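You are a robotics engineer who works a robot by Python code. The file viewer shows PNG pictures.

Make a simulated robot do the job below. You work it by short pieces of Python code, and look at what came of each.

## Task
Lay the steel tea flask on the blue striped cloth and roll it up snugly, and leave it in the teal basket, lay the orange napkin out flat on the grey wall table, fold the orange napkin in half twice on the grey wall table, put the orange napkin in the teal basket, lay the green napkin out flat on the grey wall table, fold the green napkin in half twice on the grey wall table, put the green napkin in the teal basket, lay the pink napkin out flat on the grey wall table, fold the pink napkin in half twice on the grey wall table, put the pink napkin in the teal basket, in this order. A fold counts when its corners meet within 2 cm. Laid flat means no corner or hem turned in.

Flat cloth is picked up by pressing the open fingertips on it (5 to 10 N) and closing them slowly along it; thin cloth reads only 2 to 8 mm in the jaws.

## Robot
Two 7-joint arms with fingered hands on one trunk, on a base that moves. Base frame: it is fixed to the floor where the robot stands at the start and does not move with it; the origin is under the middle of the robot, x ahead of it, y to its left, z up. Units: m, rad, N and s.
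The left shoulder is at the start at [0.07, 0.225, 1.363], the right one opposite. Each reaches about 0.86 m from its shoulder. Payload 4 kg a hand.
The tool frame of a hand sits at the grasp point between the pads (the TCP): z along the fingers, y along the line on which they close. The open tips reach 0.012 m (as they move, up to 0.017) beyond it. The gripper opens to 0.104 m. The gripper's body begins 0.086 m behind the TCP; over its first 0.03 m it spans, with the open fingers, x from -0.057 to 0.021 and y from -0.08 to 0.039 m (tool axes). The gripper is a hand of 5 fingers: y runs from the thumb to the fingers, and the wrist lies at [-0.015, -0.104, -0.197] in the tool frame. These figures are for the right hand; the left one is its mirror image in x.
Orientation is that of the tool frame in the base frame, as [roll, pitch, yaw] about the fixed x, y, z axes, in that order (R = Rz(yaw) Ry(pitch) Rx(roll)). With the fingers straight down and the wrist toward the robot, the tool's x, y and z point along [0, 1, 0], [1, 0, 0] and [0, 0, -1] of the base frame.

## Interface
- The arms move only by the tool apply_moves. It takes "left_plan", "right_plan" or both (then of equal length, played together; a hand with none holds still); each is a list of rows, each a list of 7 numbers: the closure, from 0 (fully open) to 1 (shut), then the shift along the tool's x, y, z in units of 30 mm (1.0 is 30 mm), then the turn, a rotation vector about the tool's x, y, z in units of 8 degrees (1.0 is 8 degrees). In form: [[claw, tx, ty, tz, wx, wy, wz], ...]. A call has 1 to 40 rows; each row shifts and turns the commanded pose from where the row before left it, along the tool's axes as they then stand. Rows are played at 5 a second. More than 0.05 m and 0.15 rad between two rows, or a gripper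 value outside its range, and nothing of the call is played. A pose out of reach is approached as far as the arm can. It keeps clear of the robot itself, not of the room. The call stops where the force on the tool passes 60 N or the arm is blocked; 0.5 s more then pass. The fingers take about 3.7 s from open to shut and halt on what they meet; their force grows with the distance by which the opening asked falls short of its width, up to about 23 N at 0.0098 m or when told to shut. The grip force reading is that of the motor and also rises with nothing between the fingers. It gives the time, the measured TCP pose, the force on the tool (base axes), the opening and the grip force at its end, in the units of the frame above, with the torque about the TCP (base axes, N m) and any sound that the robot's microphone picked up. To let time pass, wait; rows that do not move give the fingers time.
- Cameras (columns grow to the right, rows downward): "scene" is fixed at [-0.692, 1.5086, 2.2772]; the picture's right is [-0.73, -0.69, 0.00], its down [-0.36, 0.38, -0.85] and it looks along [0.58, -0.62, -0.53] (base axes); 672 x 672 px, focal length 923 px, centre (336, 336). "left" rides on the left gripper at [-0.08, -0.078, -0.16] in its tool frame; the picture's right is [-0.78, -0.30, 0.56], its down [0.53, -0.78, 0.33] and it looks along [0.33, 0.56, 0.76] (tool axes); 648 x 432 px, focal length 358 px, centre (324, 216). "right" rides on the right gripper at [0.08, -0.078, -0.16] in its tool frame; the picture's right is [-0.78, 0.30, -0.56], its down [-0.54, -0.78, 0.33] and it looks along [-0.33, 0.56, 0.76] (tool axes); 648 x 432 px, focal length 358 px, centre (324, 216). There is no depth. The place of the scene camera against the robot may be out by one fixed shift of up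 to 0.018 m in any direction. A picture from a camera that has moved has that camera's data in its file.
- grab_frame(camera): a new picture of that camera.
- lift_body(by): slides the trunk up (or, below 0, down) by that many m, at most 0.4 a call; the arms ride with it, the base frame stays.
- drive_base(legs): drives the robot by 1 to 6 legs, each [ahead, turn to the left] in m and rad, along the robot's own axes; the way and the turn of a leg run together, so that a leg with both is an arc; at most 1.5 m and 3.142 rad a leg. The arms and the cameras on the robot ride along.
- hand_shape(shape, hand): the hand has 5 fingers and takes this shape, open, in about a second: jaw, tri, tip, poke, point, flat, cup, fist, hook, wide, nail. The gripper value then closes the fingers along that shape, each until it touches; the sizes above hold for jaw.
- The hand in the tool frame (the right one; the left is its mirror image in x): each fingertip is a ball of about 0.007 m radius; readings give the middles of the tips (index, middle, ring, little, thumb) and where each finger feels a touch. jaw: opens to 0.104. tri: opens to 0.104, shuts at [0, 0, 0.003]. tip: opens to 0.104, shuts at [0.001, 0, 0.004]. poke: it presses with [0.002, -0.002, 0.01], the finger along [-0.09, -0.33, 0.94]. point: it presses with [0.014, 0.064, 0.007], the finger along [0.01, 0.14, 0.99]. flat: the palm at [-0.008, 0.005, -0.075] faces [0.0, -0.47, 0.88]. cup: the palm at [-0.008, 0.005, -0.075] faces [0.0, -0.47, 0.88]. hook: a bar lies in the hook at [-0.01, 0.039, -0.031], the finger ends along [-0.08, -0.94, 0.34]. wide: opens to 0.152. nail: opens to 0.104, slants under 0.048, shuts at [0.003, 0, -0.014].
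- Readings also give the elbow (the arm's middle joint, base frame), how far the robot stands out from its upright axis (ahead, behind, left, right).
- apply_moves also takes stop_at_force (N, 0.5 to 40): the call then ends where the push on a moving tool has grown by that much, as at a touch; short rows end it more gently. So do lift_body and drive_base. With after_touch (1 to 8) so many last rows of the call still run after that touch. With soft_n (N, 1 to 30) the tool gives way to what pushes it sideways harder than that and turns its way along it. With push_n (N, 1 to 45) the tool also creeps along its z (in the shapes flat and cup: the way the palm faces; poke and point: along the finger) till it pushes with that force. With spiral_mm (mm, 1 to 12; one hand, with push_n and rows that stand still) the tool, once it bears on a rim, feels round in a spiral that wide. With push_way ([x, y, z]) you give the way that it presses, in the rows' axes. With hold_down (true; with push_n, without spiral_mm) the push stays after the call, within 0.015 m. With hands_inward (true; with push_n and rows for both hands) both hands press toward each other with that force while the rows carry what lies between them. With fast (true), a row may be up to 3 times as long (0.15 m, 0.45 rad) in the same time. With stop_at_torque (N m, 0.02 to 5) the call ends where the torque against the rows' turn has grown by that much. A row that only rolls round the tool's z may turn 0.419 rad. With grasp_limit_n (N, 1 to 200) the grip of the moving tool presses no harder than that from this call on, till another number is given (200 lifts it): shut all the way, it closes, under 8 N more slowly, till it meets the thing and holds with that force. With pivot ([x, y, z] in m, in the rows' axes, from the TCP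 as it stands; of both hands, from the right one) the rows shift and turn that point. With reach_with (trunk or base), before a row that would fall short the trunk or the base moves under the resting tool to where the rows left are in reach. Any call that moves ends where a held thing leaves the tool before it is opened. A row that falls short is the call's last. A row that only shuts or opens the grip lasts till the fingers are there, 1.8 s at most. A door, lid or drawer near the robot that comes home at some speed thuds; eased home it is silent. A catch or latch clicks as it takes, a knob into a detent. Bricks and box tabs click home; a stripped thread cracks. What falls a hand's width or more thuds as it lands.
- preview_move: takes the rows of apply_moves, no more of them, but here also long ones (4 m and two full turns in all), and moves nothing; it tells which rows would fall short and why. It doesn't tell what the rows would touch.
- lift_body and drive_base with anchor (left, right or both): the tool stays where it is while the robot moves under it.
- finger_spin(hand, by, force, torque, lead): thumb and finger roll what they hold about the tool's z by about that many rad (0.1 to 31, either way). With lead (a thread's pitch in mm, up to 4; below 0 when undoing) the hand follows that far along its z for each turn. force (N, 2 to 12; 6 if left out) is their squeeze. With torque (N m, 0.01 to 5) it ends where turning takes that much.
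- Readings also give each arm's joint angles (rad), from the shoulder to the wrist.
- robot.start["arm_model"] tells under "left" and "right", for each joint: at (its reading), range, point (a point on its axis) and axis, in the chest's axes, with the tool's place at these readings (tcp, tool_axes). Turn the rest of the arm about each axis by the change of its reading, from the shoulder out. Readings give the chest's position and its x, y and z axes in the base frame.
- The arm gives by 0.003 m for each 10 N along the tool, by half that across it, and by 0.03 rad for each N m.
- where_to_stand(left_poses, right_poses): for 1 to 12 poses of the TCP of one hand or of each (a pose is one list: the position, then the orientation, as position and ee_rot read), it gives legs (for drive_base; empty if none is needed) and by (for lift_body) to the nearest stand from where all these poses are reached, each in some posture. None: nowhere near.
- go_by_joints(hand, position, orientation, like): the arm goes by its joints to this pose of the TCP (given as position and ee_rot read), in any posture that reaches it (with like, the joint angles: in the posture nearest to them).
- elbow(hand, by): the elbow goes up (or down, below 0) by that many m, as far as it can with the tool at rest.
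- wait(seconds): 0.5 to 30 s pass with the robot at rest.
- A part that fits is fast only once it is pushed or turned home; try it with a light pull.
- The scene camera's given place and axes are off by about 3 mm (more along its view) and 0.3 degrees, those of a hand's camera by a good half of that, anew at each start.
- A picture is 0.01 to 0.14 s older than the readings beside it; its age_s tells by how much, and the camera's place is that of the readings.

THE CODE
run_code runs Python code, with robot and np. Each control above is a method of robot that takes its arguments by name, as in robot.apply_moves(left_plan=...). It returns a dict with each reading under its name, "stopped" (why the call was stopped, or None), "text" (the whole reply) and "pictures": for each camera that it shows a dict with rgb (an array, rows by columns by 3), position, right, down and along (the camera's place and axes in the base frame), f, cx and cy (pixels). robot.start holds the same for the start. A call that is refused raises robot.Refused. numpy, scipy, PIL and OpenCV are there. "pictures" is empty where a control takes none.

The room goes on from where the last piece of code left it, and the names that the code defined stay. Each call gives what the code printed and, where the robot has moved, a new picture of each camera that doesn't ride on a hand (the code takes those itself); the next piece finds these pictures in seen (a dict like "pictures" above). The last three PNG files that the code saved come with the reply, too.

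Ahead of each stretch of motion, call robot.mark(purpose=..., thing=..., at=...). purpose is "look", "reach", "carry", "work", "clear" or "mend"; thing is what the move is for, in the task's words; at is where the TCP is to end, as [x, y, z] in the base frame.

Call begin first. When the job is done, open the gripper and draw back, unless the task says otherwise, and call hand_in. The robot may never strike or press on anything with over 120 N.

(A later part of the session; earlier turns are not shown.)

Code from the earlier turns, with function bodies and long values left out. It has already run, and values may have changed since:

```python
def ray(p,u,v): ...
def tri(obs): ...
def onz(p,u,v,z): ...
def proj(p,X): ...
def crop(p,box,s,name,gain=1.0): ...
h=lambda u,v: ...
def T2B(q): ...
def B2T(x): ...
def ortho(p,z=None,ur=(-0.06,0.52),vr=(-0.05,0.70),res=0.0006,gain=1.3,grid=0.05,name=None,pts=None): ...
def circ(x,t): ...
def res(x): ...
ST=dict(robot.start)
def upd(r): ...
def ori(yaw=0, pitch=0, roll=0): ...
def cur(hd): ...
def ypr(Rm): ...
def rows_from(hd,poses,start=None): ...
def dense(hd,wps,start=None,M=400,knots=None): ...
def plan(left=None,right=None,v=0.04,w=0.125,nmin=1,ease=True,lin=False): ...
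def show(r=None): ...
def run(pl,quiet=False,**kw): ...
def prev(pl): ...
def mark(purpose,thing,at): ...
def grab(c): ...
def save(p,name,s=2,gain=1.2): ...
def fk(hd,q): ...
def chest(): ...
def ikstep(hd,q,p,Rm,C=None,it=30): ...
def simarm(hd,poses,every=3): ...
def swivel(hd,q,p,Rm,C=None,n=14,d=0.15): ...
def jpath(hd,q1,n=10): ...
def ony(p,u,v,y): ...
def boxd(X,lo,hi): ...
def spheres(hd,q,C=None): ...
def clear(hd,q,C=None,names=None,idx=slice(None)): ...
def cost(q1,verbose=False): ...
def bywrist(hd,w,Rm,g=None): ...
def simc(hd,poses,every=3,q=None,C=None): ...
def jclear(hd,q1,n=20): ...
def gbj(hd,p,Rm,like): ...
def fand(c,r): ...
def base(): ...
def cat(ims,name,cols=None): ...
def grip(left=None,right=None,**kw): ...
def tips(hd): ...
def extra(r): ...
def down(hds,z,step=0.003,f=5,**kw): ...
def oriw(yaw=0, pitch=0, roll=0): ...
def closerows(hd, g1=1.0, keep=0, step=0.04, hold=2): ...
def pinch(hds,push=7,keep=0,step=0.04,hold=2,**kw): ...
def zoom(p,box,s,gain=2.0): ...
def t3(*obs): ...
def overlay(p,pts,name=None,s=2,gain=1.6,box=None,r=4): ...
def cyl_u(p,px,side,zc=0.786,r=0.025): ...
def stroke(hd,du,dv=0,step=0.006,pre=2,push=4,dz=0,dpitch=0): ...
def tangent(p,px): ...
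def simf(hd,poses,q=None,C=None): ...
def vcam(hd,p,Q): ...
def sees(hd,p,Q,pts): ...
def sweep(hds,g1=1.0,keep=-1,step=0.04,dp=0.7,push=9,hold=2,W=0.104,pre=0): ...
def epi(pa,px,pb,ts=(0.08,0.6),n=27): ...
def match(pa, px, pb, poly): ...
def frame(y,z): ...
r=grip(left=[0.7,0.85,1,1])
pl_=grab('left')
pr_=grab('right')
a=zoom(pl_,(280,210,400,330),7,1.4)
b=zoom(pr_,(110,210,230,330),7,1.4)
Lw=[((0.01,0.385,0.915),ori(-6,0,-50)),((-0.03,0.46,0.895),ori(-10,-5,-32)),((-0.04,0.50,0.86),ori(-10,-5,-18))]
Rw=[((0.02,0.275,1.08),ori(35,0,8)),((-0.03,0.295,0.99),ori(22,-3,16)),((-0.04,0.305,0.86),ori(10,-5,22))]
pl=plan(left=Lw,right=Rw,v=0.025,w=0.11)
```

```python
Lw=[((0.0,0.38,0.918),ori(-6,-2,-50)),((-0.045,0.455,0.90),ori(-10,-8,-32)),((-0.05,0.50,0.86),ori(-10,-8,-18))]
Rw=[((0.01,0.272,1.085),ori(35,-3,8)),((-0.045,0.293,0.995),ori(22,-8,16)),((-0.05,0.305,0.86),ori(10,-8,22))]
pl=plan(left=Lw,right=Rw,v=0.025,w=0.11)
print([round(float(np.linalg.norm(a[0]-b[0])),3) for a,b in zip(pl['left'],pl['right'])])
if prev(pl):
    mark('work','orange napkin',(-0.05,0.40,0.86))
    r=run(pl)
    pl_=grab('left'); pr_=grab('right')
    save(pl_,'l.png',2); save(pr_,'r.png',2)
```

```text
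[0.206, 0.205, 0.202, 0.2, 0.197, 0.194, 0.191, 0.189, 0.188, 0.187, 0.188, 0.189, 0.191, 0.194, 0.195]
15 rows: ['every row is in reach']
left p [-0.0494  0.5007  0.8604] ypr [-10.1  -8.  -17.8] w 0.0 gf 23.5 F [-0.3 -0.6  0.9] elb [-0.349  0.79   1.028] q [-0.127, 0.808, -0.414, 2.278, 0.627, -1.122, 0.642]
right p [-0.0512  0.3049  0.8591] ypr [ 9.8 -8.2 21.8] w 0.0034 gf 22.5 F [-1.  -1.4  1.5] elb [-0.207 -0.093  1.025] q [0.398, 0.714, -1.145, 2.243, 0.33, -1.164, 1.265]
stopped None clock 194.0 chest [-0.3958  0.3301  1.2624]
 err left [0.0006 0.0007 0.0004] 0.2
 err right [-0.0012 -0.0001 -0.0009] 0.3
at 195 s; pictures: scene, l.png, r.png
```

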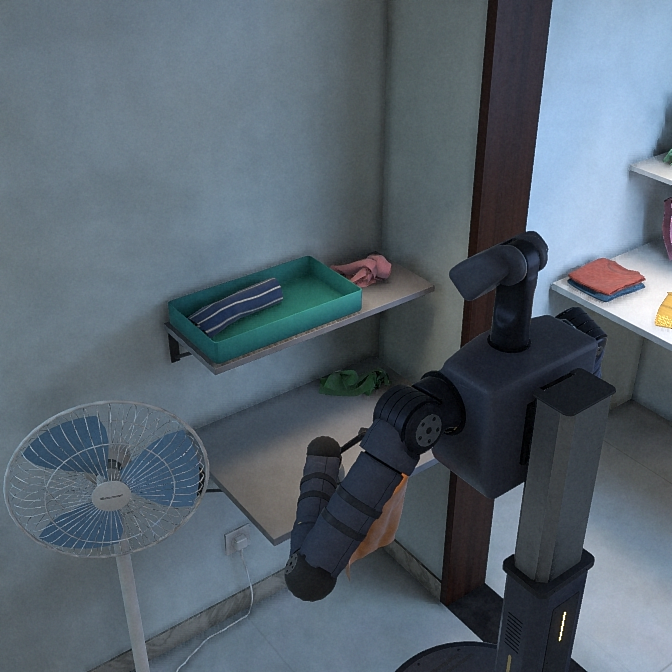

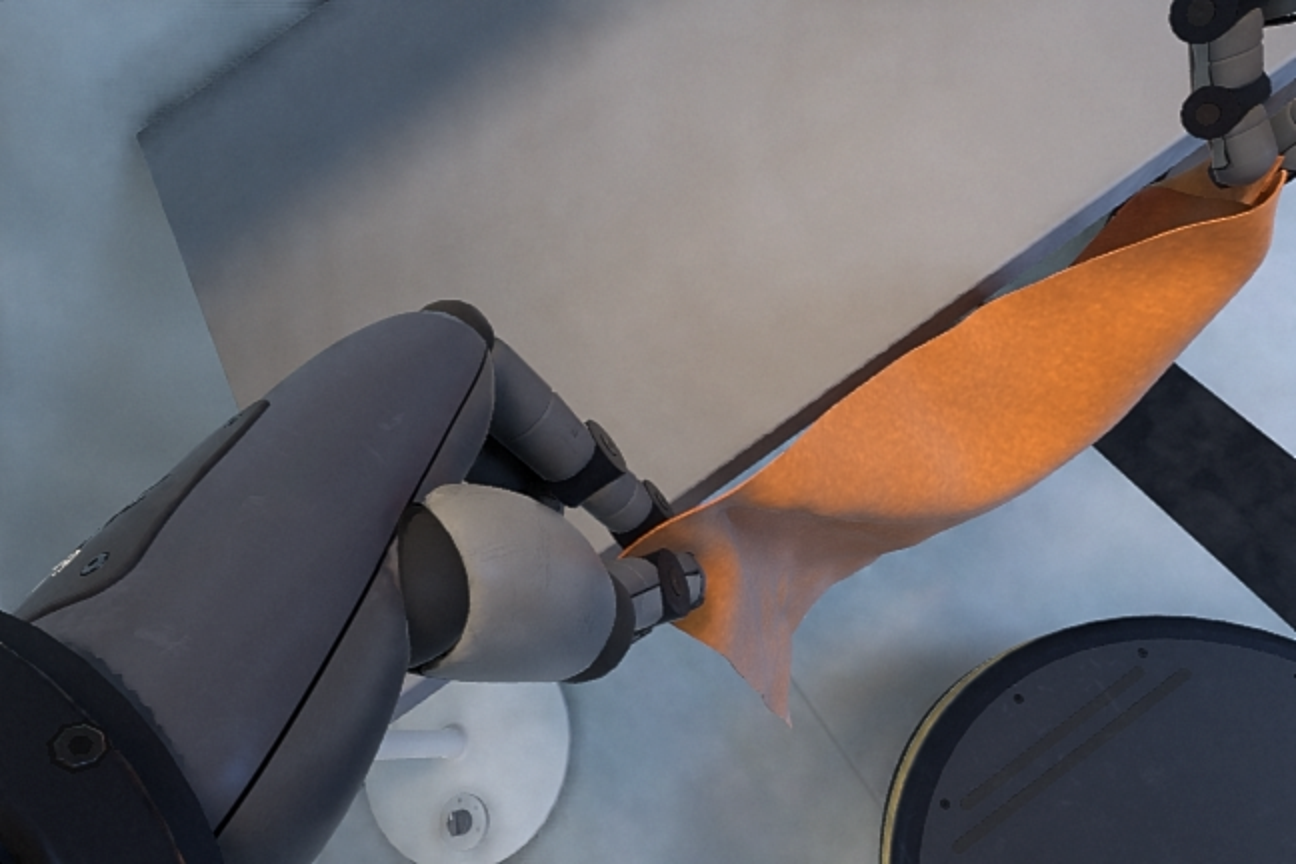

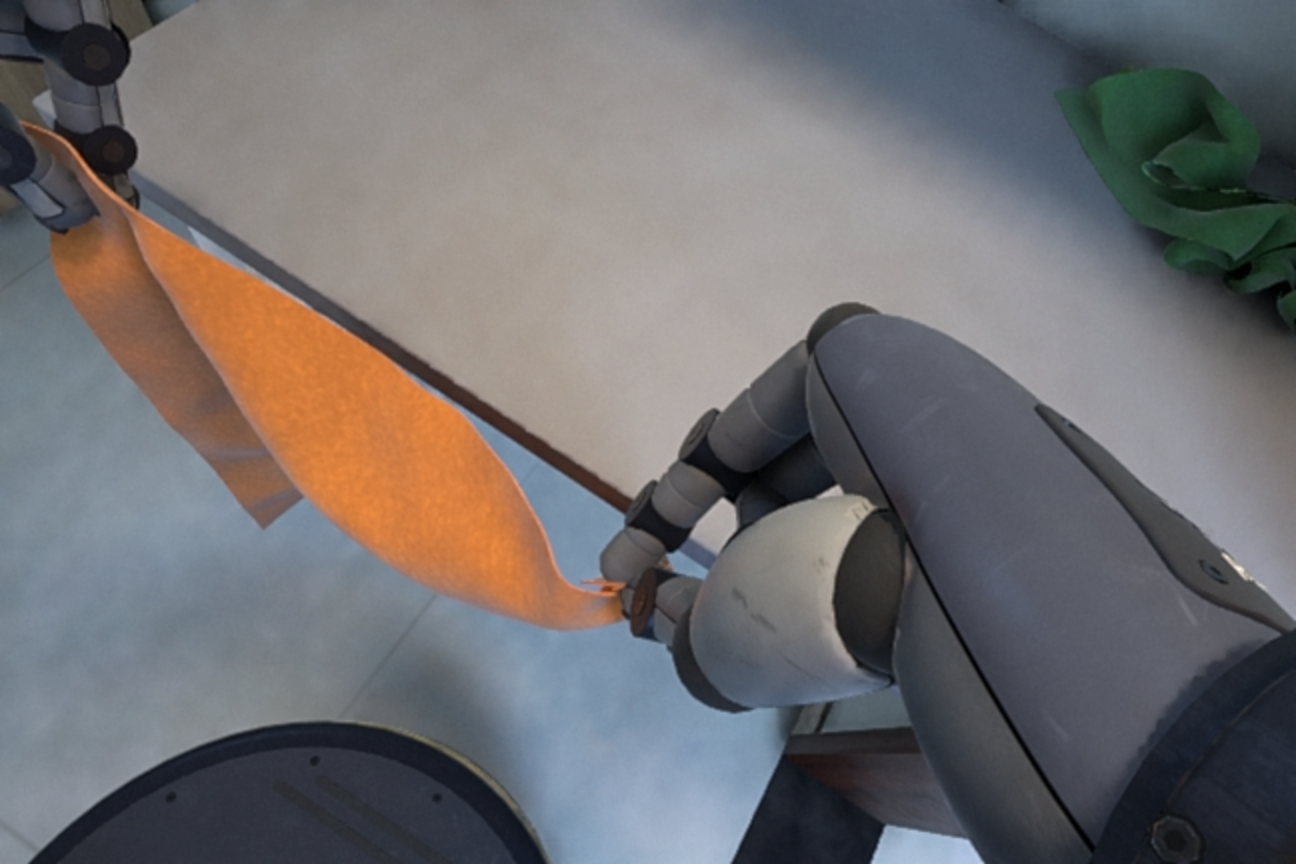

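```python
H1={'left':pl_,'right':pr_,'scene':grab('scene')}
a=zoom(pl_,(480,40,648,200),5,1.9); b=zoom(pr_,(250,240,380,360),6.5,1.5)
c=zoom(H1['scene'],(320,440,440,590),5.5,2.2)
cat([a,b,c],'z.png',2)
print(t3((pl_,790,725),(pr_,263,528)))
print(t3((pl_,622,557),(pr_,20,122)))
```

```text
(array([-0.0834,  0.5128,  0.5676]), array([0.0031, 0.0031]))
(array([-0.0486,  0.5077,  0.878 ]), array([0.0013, 0.0013]))
at 199 s; pictures: z.png
```

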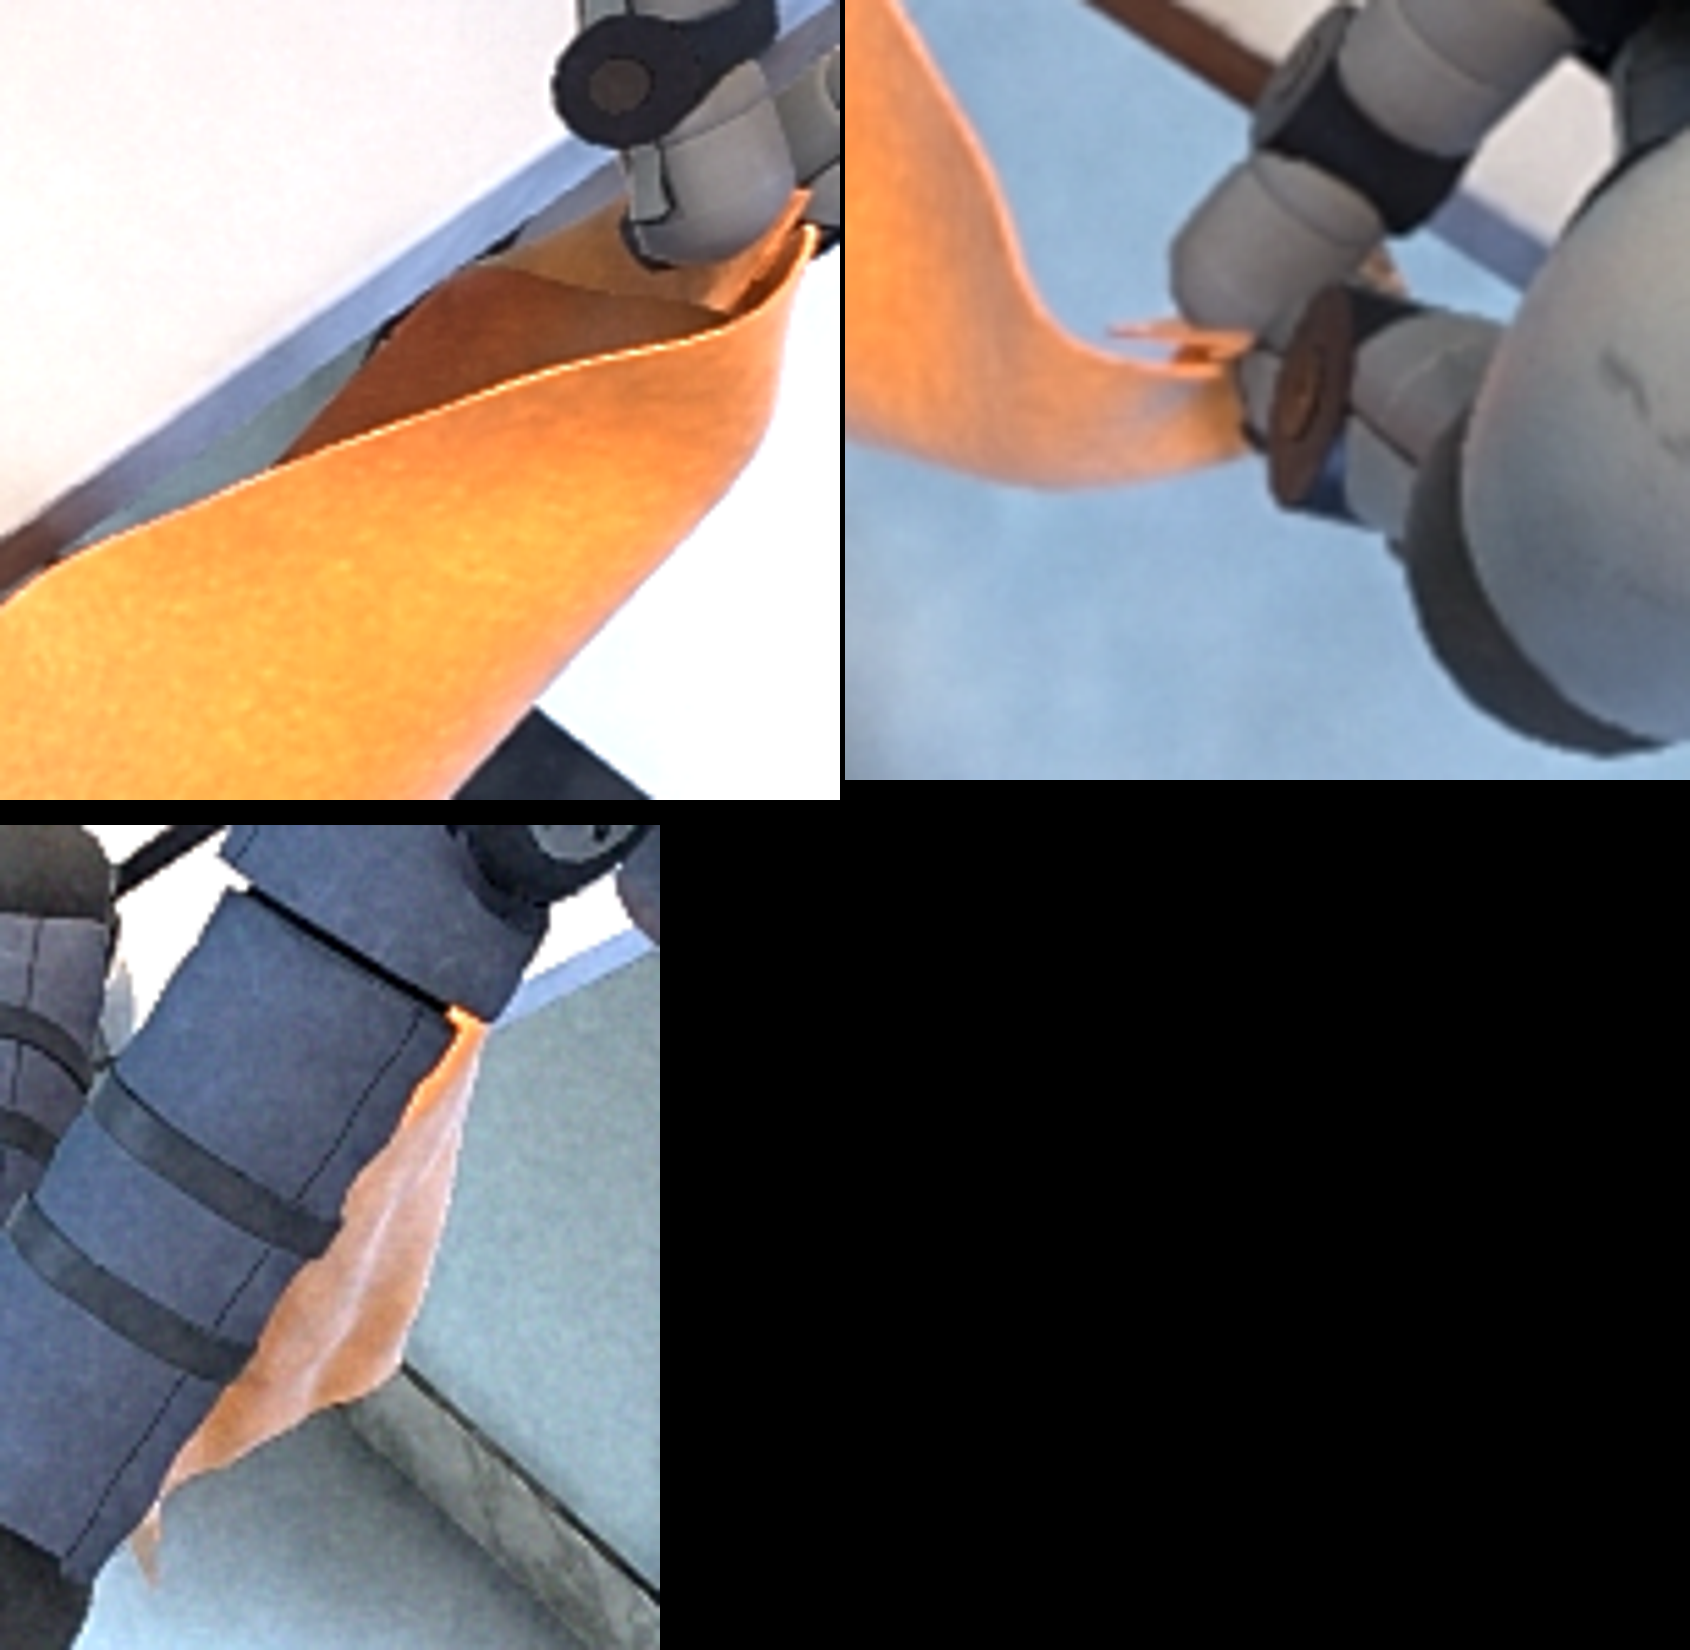

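```python
Sx=H1['scene']
x,e=tri([(pl_,*h(790,725)),(pr_,*h(263,528)),(Sx,348.4,578.4)]);print(B2T(x),e)
x,e=tri([(pr_,*h(263,528)),(Sx,348.4,578.4)]);print(B2T(x),e)
x,e=tri([(pl_,*h(790,725)),(Sx,348.4,578.4)]);print(B2T(x),e)
for k in H1: print(k,B2T(H1[k]['position']))
def onu(p,px,py,u):
    d=p['along']+p['right']*(px-p['cx'])/p['f']+p['down']*(py-p['cy'])/p['f']
    o=B2T(p['position']);d=B2T(p['position']+d)-o
    return o+d*(u-o[0])/d[0]
for q in [(408,474),(404,500),(400,530),(393,549),(380,554),(350,565),(348.4,578.4)]:
    print(q,np.round(onu(Sx,*q,-0.06),3))
```

```text
[-0.0846  0.5011  0.615 ] [0.0101 0.0081 0.0039]
[-0.0809  0.4952  0.6125] [0.0023 0.0023]
[-0.0907  0.5079  0.6305] [0.0022 0.0022]
left [-0.1076  0.4877  1.0464]
right [-0.1065  0.308   1.0472]
scene [-1.3383  1.4417  2.2772]
(408, 474) [-0.06   0.307  0.831]
(404, 500) [-0.06   0.316  0.753]
(400, 530) [-0.06   0.324  0.659]
(393, 549) [-0.06   0.344  0.606]
(380, 554) [-0.06   0.385  0.613]
(350, 565) [-0.06   0.478  0.631]
(348.4, 578.4) [-0.06   0.482  0.588]
at 199 s; pictures: none, as the robot has not moved
```

```python
pl=plan(left=[((-0.05,0.505,0.86),ori(-5,-8,-15))],right=[((-0.05,0.286,0.865),ori(-12,-8,0))],v=0.02,w=0.11)
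if prev(pl):
    r=run(pl)
    pl_=grab('left'); pr_=grab('right');Sx=grab('scene')
    save(pl_,'l.png',2); save(pr_,'r.png',2)
    zoom(Sx,(320,440,440,590),5.5,2.2).save('z.png')
```

```text
6 rows: ['every row is in reach']
left p [-0.0503  0.5042  0.8595] ypr [ -5.8  -8.2 -15.4] w 0.0 gf 23.4 F [ 1.1 -0.5 -0.7] elb [-0.353  0.781  1.021] q [-0.141, 0.775, -0.417, 2.307, 0.513, -1.19, 0.723]
right p [-0.0489  0.2897  0.8652] ypr [-9.  -8.4  3.3] w 0.0 gf 9.6 F [-0.2 -2.4 -0.1] elb [-0.184 -0.018  0.989] q [0.431, 0.457, -1.197, 2.232, 0.086, -1.813, 1.44]
stopped stopped in row 5 (right hand): the held thing left the tool; the commanded pose is now the measured one clock 200.7 chest [-0.3959  0.3304  1.2624]
 err left [-0.0003 -0.0008 -0.0005] 1.0
 err right [0.0011 0.0037 0.0002] 4.5
at 203 s; pictures: scene, l.png, r.png, z.png
```

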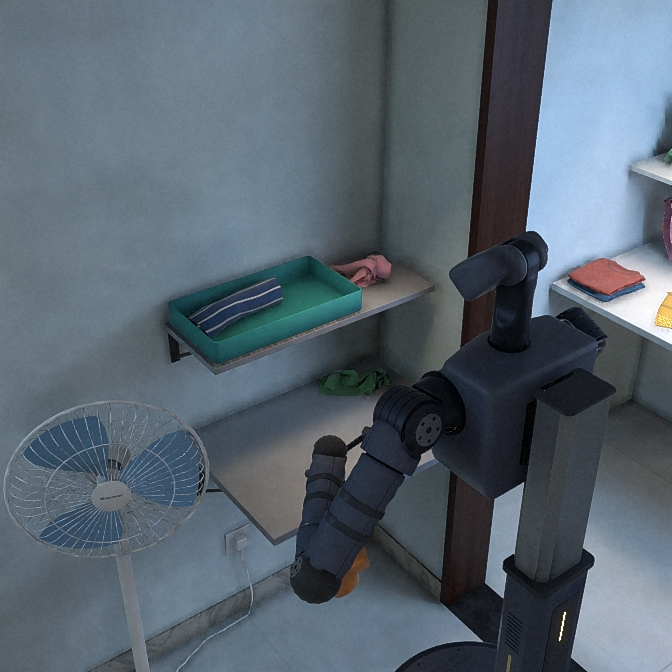

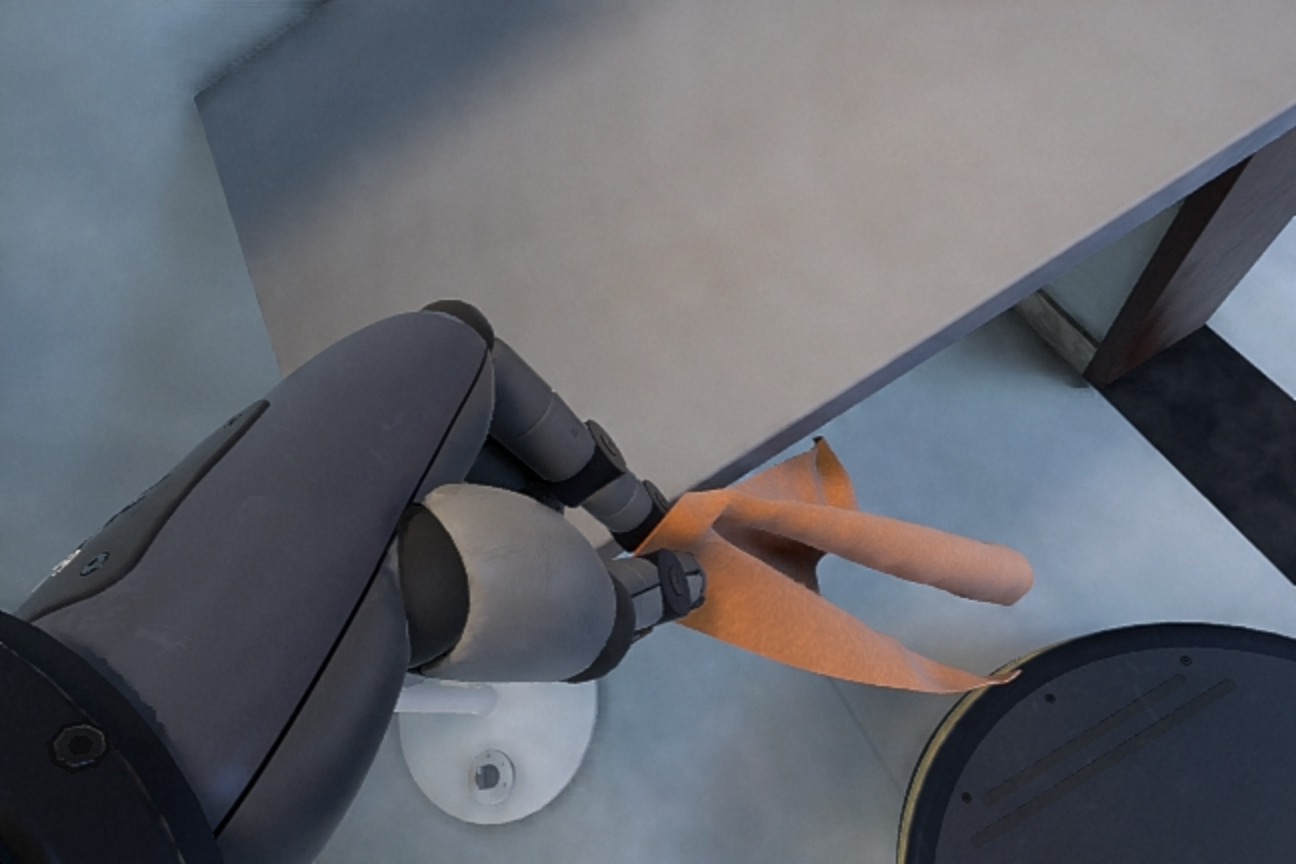

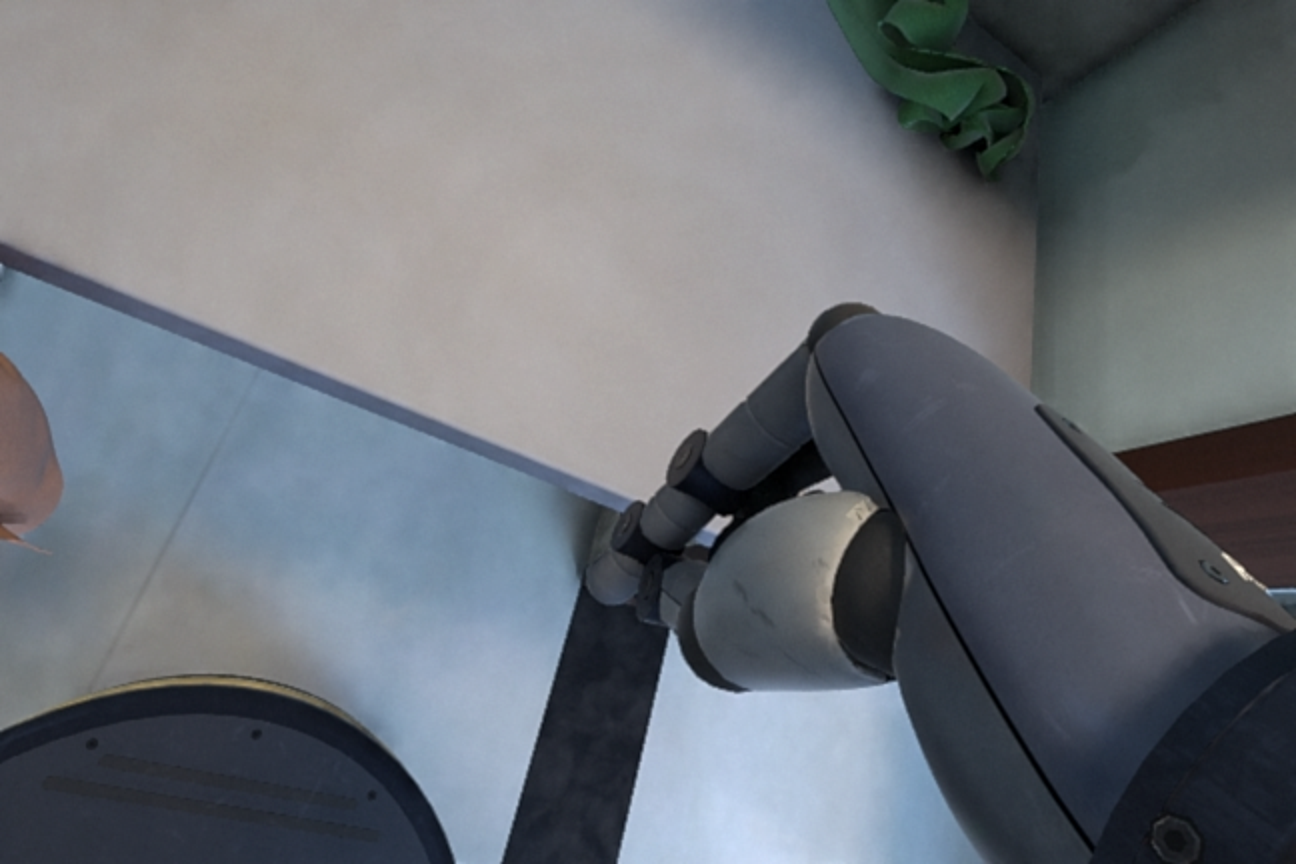

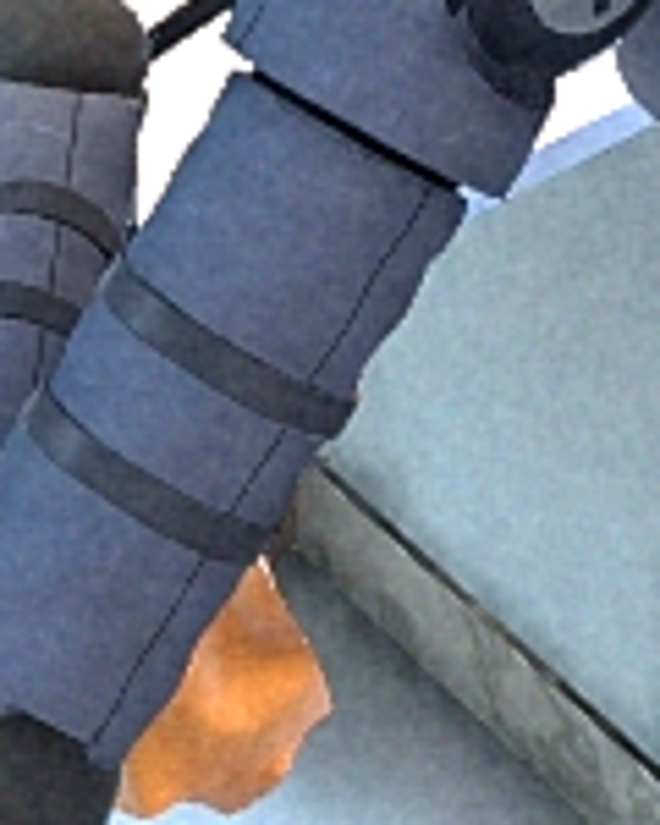

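```python
pl_=grab('left'); pr_=grab('right');Sx=grab('scene')
H2={'left':pl_,'right':pr_,'scene':Sx}
save(pl_,'l.png',2); save(pr_,'r.png',2)
zoom(Sx,(300,500,420,620),7,2.2).save('z.png')
```

```text
at 207 s; pictures: l.png, r.png, z.png
```

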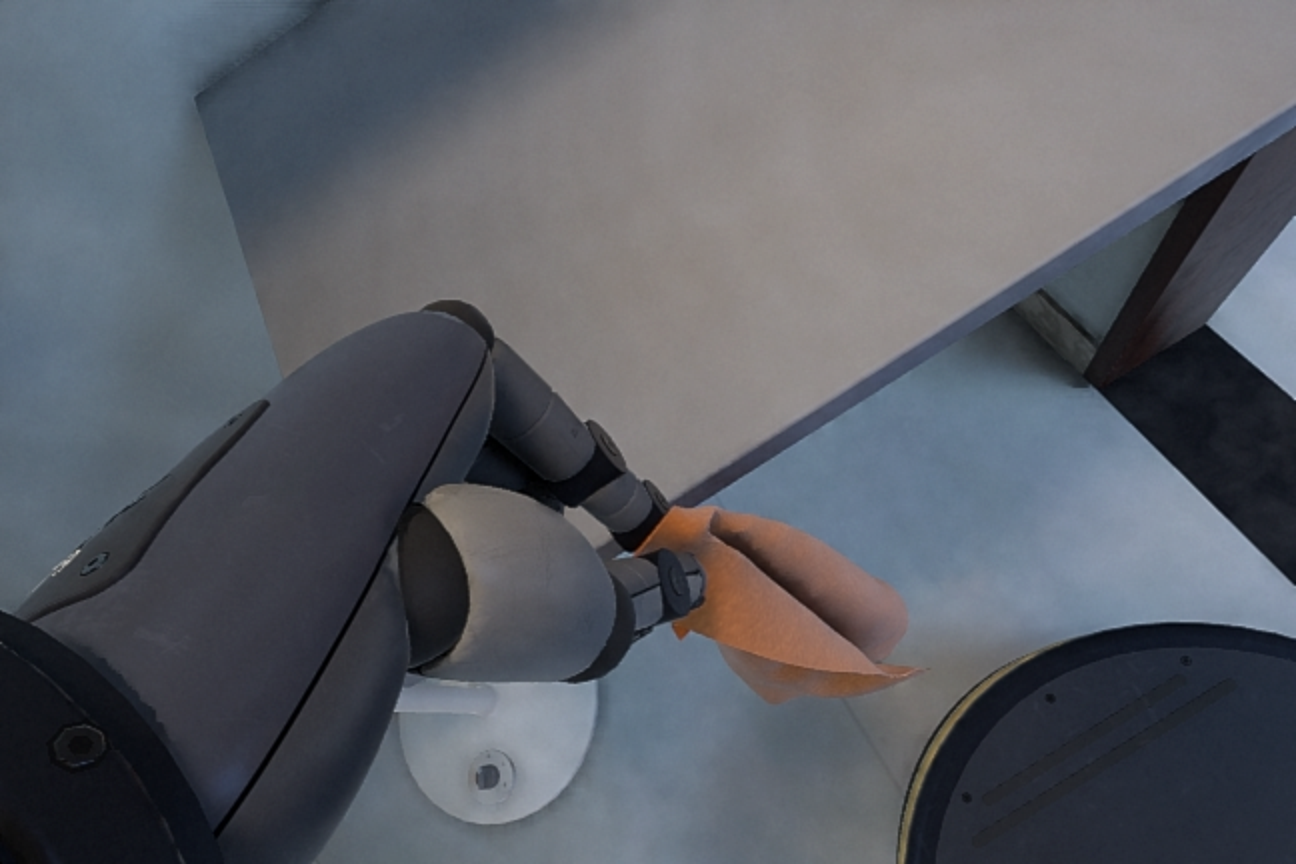

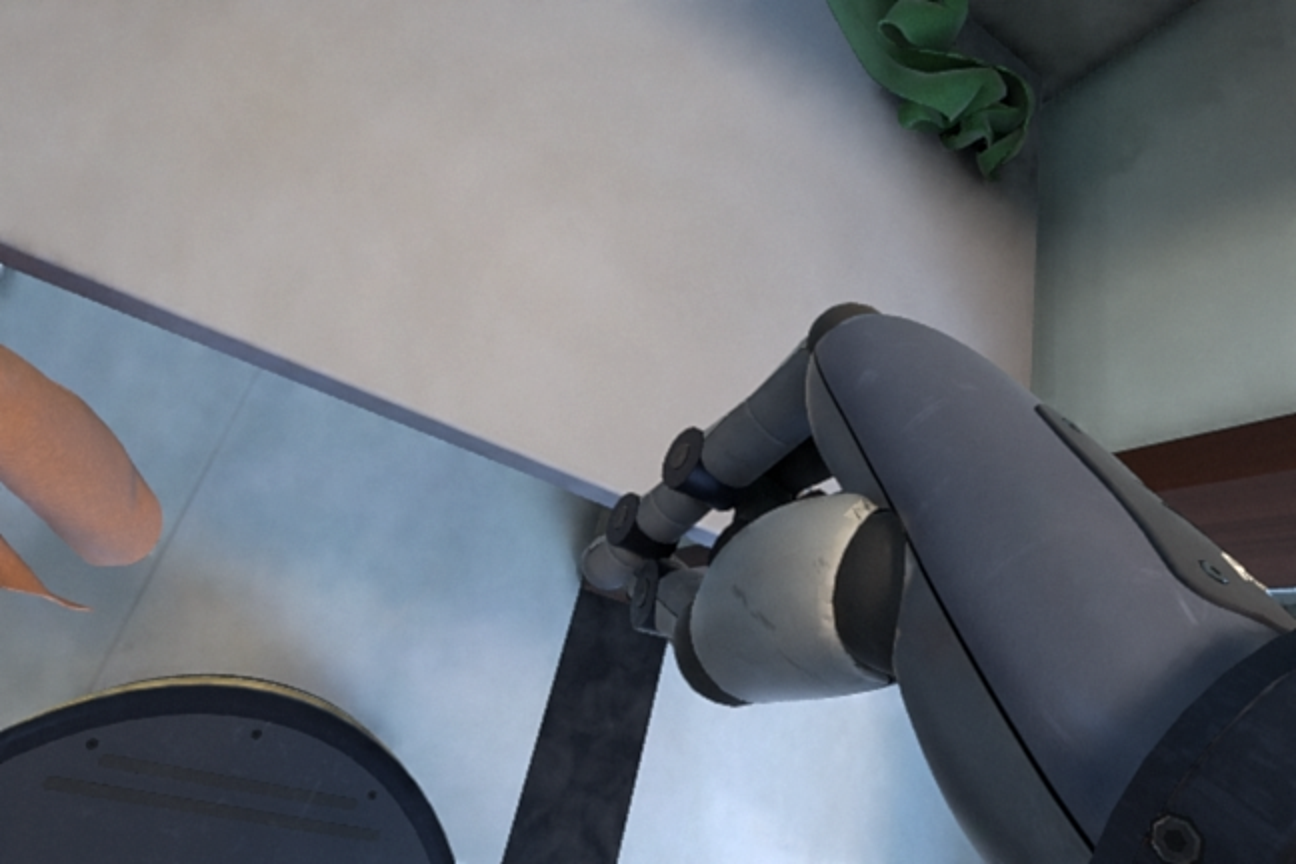

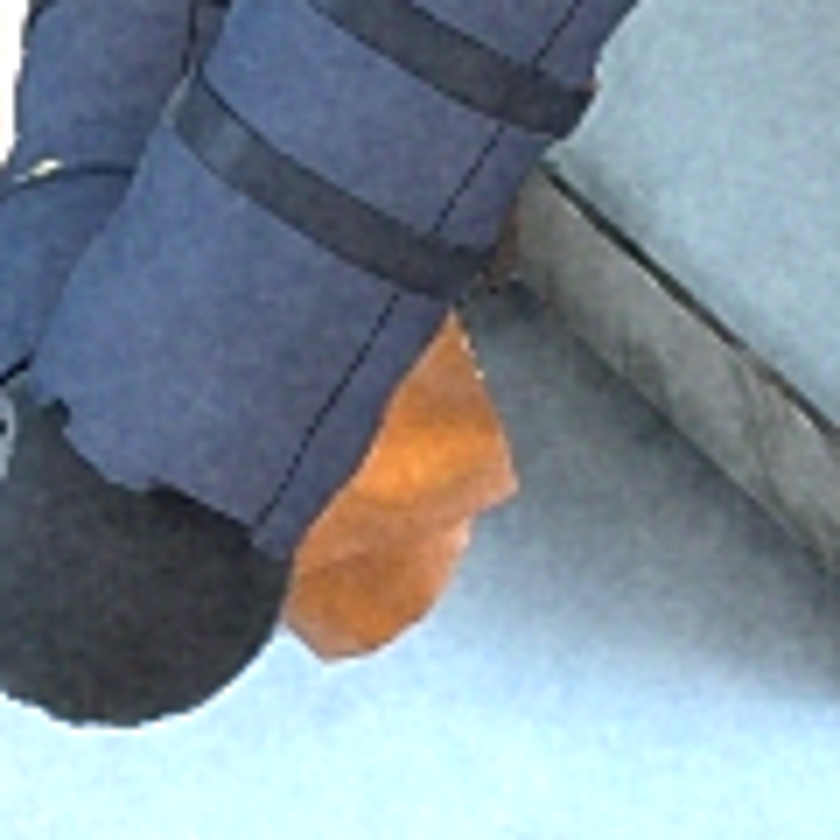

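```python
import time
ims=[]
for i in range(3):
    pl_=grab('left'); pr_=grab('right')
    ims+= [zoom(pl_,(300,200,540,400),2.5,1.4),zoom(pr_,(0,150,240,350),2.5,1.4)]
    time.sleep(0.7)
Sx=grab('scene');H2={'left':pl_,'right':pr_,'scene':Sx}
cat(ims,'m.png',2)
zoom(Sx,(300,500,420,620),7,2.2).save('z.png')
```

```text
at 208 s; pictures: m.png, z.png
```

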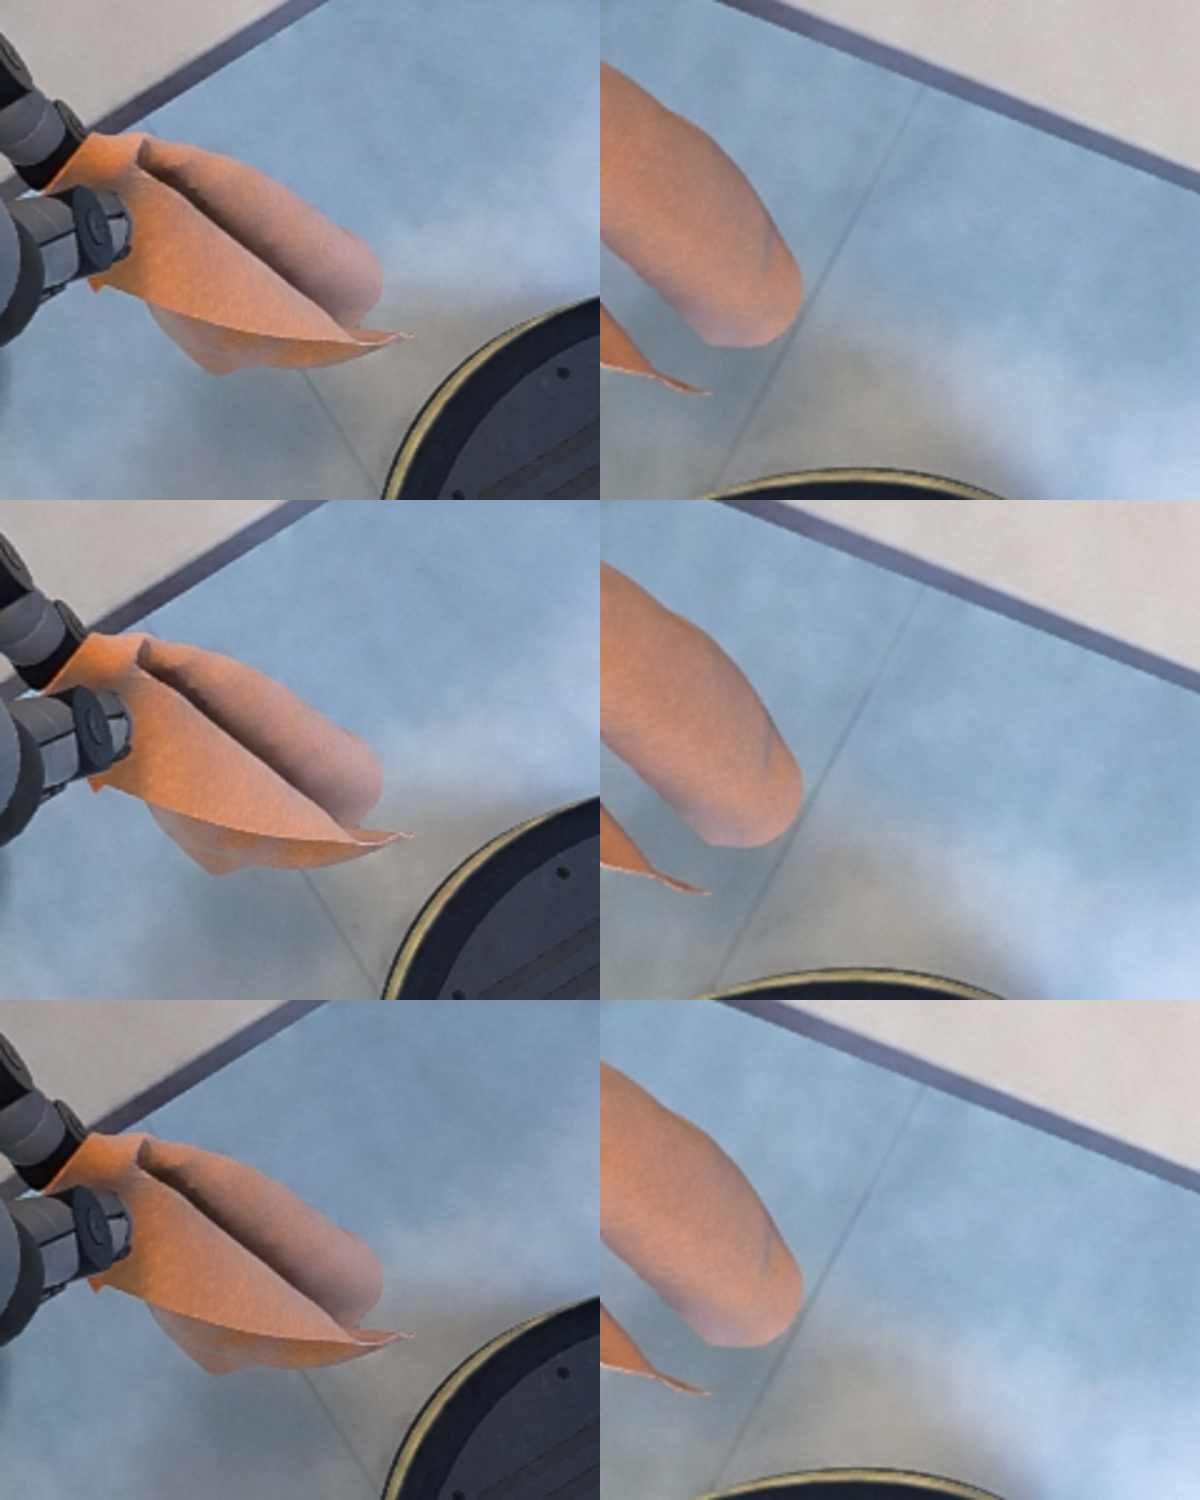

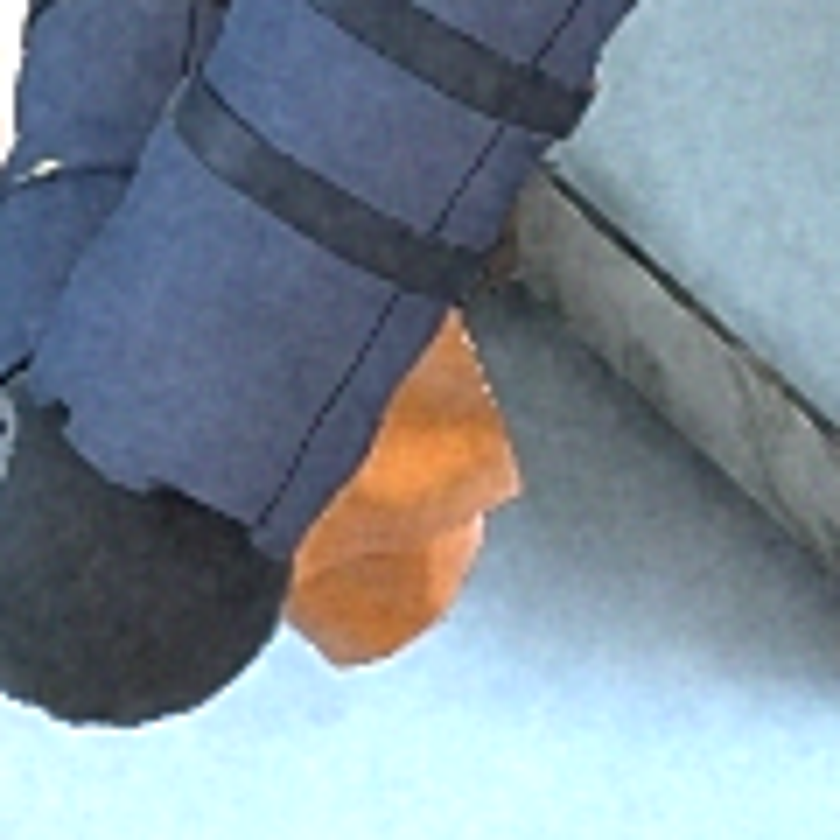

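```python
x,e=tri([(pl_,465.2,334),(pr_,44,307.2),(Sx,374.6,570.4)]);print(B2T(x),e)
x,e=tri([(pl_,465.2,334),(pr_,44,307.2)]);Cc=B2T(x);print(Cc,e)
# hem D->C in left picture vs scene picture
for px in [(300+200/2.5,200+318/2.5),(300+280/2.5,200+338/2.5),(300+350/2.5,200+343/2.5)]:
    o,d=ray(pl_,*px);t=np.linspace(0.15,0.5,1500);X=o+np.outer(t,d);Xt=B2T(X)
    print(px,[np.round(Xt[np.argmin(abs(Xt[:,2]-z))],3) for z in (0.8,0.75,0.7,0.66)])
```

```text
[-0.102   0.4386  0.6235] [0.0032 0.0011 0.0028]
[-0.1014  0.4404  0.6087] [0.0002 0.0002]
(380.0, 327.2) [array([-0.075,  0.5  ,  0.8  ]), array([-0.068,  0.504,  0.75 ]), array([-0.061,  0.509,  0.7  ]), array([-0.056,  0.512,  0.66 ])]
(412.0, 335.2) [array([-0.089,  0.485,  0.8  ]), array([-0.085,  0.486,  0.75 ]), array([-0.081,  0.488,  0.7  ]), array([-0.078,  0.489,  0.66 ])]
(440.0, 337.2) [array([-0.098,  0.471,  0.8  ]), array([-0.096,  0.469,  0.75 ]), array([-0.094,  0.468,  0.7  ]), array([-0.093,  0.467,  0.66 ])]
at 208 s; pictures: none, as the robot has not moved
```

```python
Qg=ori(-20,5,56)
pre=np.array([-0.117,0.392,0.648])
pl=plan(right=[((-0.085,0.305,0.78),ori(-14,-3,28),0.75),(pre,Qg,0.55)],v=0.035,w=0.12)
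simc('right',pl['right'],2)
if prev(pl):
    mark('mend','orange napkin',(-0.094,0.455,0.626))
    r=run(pl)
    pl_=grab('left'); pr_=grab('right')
    save(pl_,'l.png',2); save(pr_,'r.png',2,1.6)
```

```text
0 tcp [-0.054  0.29   0.856] elb [-0.201 -0.029  0.988] [ 0.4   0.49 -1.2   2.23  0.06 -1.73  1.47] 0.0 {'table': 0.076}
2 tcp [-0.073  0.297  0.814] elb [-0.254 -0.063  0.988] [ 0.22  0.6  -1.23  2.2  -0.16 -1.38  1.68] 0.0 {'table': 0.039}
4 tcp [-0.089  0.309  0.766] elb [-0.302 -0.071  0.984] [ 0.05  0.63 -1.24  2.04 -0.47 -1.03  1.97] 0.0001 {'table': 0.019}
6 tcp [-0.104  0.341  0.713] elb [-0.349 -0.034  0.963] [-0.11  0.49 -1.19  1.74 -0.94 -0.78  2.41] 0.0002 {'table': 0.039}
8 tcp [-0.115  0.381  0.661] elb [-0.366  0.032  0.942] [-0.15  0.28 -1.16  1.33 -1.52 -0.72  3.  ] 0.0059 {'table': 0.073}
9 tcp [-0.117  0.392  0.648] elb [-0.352  0.048  0.937] [-0.1   0.23 -1.25  1.2  -1.58 -0.79  3.  ] 0.0543 {}
right min clear {'wall': 0.246, 'back': 0.435, 'shelf': 0.259, 'basket': 0.28, 'table': 0.019, 'fan': 0.403}
10 rows: ['right hand would fall short: row 10 (row 10: joint 7 at its end (1 is at the shoulder); short by 0.016 m and 0.052 rad; another posture of the arm reaches the last pose; with reach_with the robot looks for a place from which the rows are in reach)']
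at 208 s; pictures: scene
```

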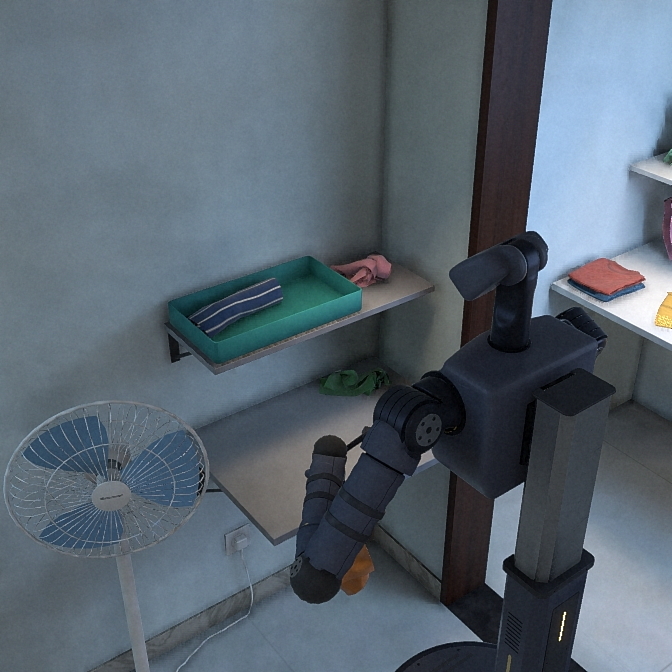

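```python
def simq(hd,poses,q=None,C=None):
    q=ST[hd+'_joint angles'] if q is None else q;Qs=[];E=[];mn={}
    for p,Rm,g in poses:
        q,e,pts=ikstep(hd,q,p,Rm,C);Qs.append(q);E.append(e);c=clear(hd,q,C)
        for k in c:mn[k]=min(mn.get(k,9),c[k])
    return np.array(Qs),max(E),pts[3],mn
tg=np.array([-0.094,0.455,0.626])
for ya,pi,ro in [(-20,-10,45),(-10,-10,45),(0,-10,50),(0,0,45),(-10,-20,50),(-20,-20,40),(-20,0,35),(-10,0,35),(0,-15,60),(-20,-25,55)]:
    Q=ori(ya,pi,ro);d=np.array([0.38,0.85,-0.3]);pre=tg-0.065*d
    pl=plan(right=[((-0.095,0.305,0.79),ori(-10,-10,22),0.75),(pre,Q,0.55),(tg,Q,0.55)],v=0.035,w=0.12)
    Qs,e,elb,mn=simq('right',pl['right'])
    print((ya,pi,ro),np.round(Qs[-1],2),round(e,4),'elb',np.round(elb,2),'j6max',Qs[:,5].max().round(2),'table',mn['table'],'z',np.round(Q[:,2],2),'y',np.round(Q[:,1],2))
```

```text
(-20, -10, 45) [-0.07  0.08 -1.04  1.17 -1.03 -0.43  2.43] 0.0001 elb [-0.34  0.1   0.93] j6max -0.43 table 0.029 z [ 0.07  0.71 -0.7 ] y [ 0.97 -0.22 -0.12]
(-10, -10, 45) [-0.02  0.13 -1.05  1.18 -0.77 -0.29  2.13] 0.0001 elb [-0.32  0.08  0.93] j6max -0.29 table 0.026 z [-0.05  0.72 -0.7 ] y [ 0.99 -0.05 -0.12]
(0, -10, 50) [ 0.06  0.17 -1.08  1.11 -0.49 -0.05  1.88] 0.0002 elb [-0.3   0.07  0.93] j6max -0.05 table 0.023 z [-0.17  0.75 -0.63] y [ 0.98  0.13 -0.11]
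(0, 0, 45) [-0.11  0.07 -0.89  1.15 -1.2  -0.17  2.29] 0.0001 elb [-0.35  0.1   0.93] j6max -0.17 table 0.026 z [ 0.    0.71 -0.71] y [1. 0. 0.]
(-10, -20, 50) [ 0.13  0.19 -1.19  1.13 -0.27 -0.12  1.87] 0.0001 elb [-0.28  0.06  0.94] j6max -0.12 table 0.023 z [-0.21  0.77 -0.6 ] y [ 0.97  0.09 -0.22]
(-20, -20, 40) [ 0.08  0.15 -1.18  1.24 -0.4  -0.48  2.  ] 0.0 elb [-0.29  0.07  0.93] j6max -0.48 table 0.026 z [-0.11  0.68 -0.72] y [ 0.96 -0.11 -0.26]
(-20, 0, 35) [-0.01  0.03 -1.22  1.15 -0.99 -0.82  2.41] 0.0 elb [-0.32  0.12  0.93] j6max -0.82 table 0.029 z [ 0.2   0.54 -0.82] y [ 0.94 -0.34  0.  ]
(-10, 0, 35) [ 0.02  0.09 -1.22  1.2  -0.92 -0.66  2.26] 0.0001 elb [-0.31  0.1   0.93] j6max -0.66 table 0.029 z [ 0.1   0.56 -0.82] y [ 0.98 -0.17 -0.  ]
(0, -15, 60) [ 0.14  0.15 -1.14  0.93 -0.27  0.25  1.81] 0.0001 elb [-0.27  0.08  0.94] j6max 0.25 table 0.022 z [-0.26  0.84 -0.48] y [ 0.97  0.22 -0.13]
(-20, -25, 55) [ 0.01  0.14 -1.    1.07 -0.45  0.    1.98] 0.0002 elb [-0.31  0.08  0.93] j6max 0.0 table 0.025 z [-0.14  0.84 -0.52] y [ 0.97  0.02 -0.24]
at 208 s; pictures: none, as the robot has not moved
```

```python
Qg=ori(-20,-10,45);d=np.array([0.33,0.82,-0.45]);pre=tg-0.065*d
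pl=plan(right=[((-0.098,0.31,0.79),ori(-13,-10,22),0.75),(pre,Qg,0.55)],v=0.035,w=0.12)
if prev(pl):
    mark('mend','orange napkin',tg)
    r=run(pl)
    pl_=grab('left'); pr_=grab('right')
    save(pl_,'l.png',2); save(pr_,'r.png',2,1.6)
```

```text
9 rows: ['every row is in reach']
left p [-0.0502  0.5042  0.8595] ypr [ -5.8  -8.2 -15.2] w 0.0 gf 22.9 F [-0.7  0.7 -0.3] elb [-0.353  0.781  1.021] q [-0.141, 0.775, -0.417, 2.307, 0.513, -1.19, 0.723]
right p [-0.1156  0.4016  0.6556] ypr [-20.1 -10.3  45. ] w 0.0454 gf 0.0 F [ 0.8 -1.   2.3] elb [-0.342  0.023  0.944] q [-0.099, 0.312, -1.14, 1.463, -0.908, -0.536, 2.405]
stopped None clock 210.0 chest [-0.3959  0.3305  1.2625]
 err right [-0.0002 -0.0001  0.0003] 0.3
at 210 s; pictures: scene, l.png, r.png
```

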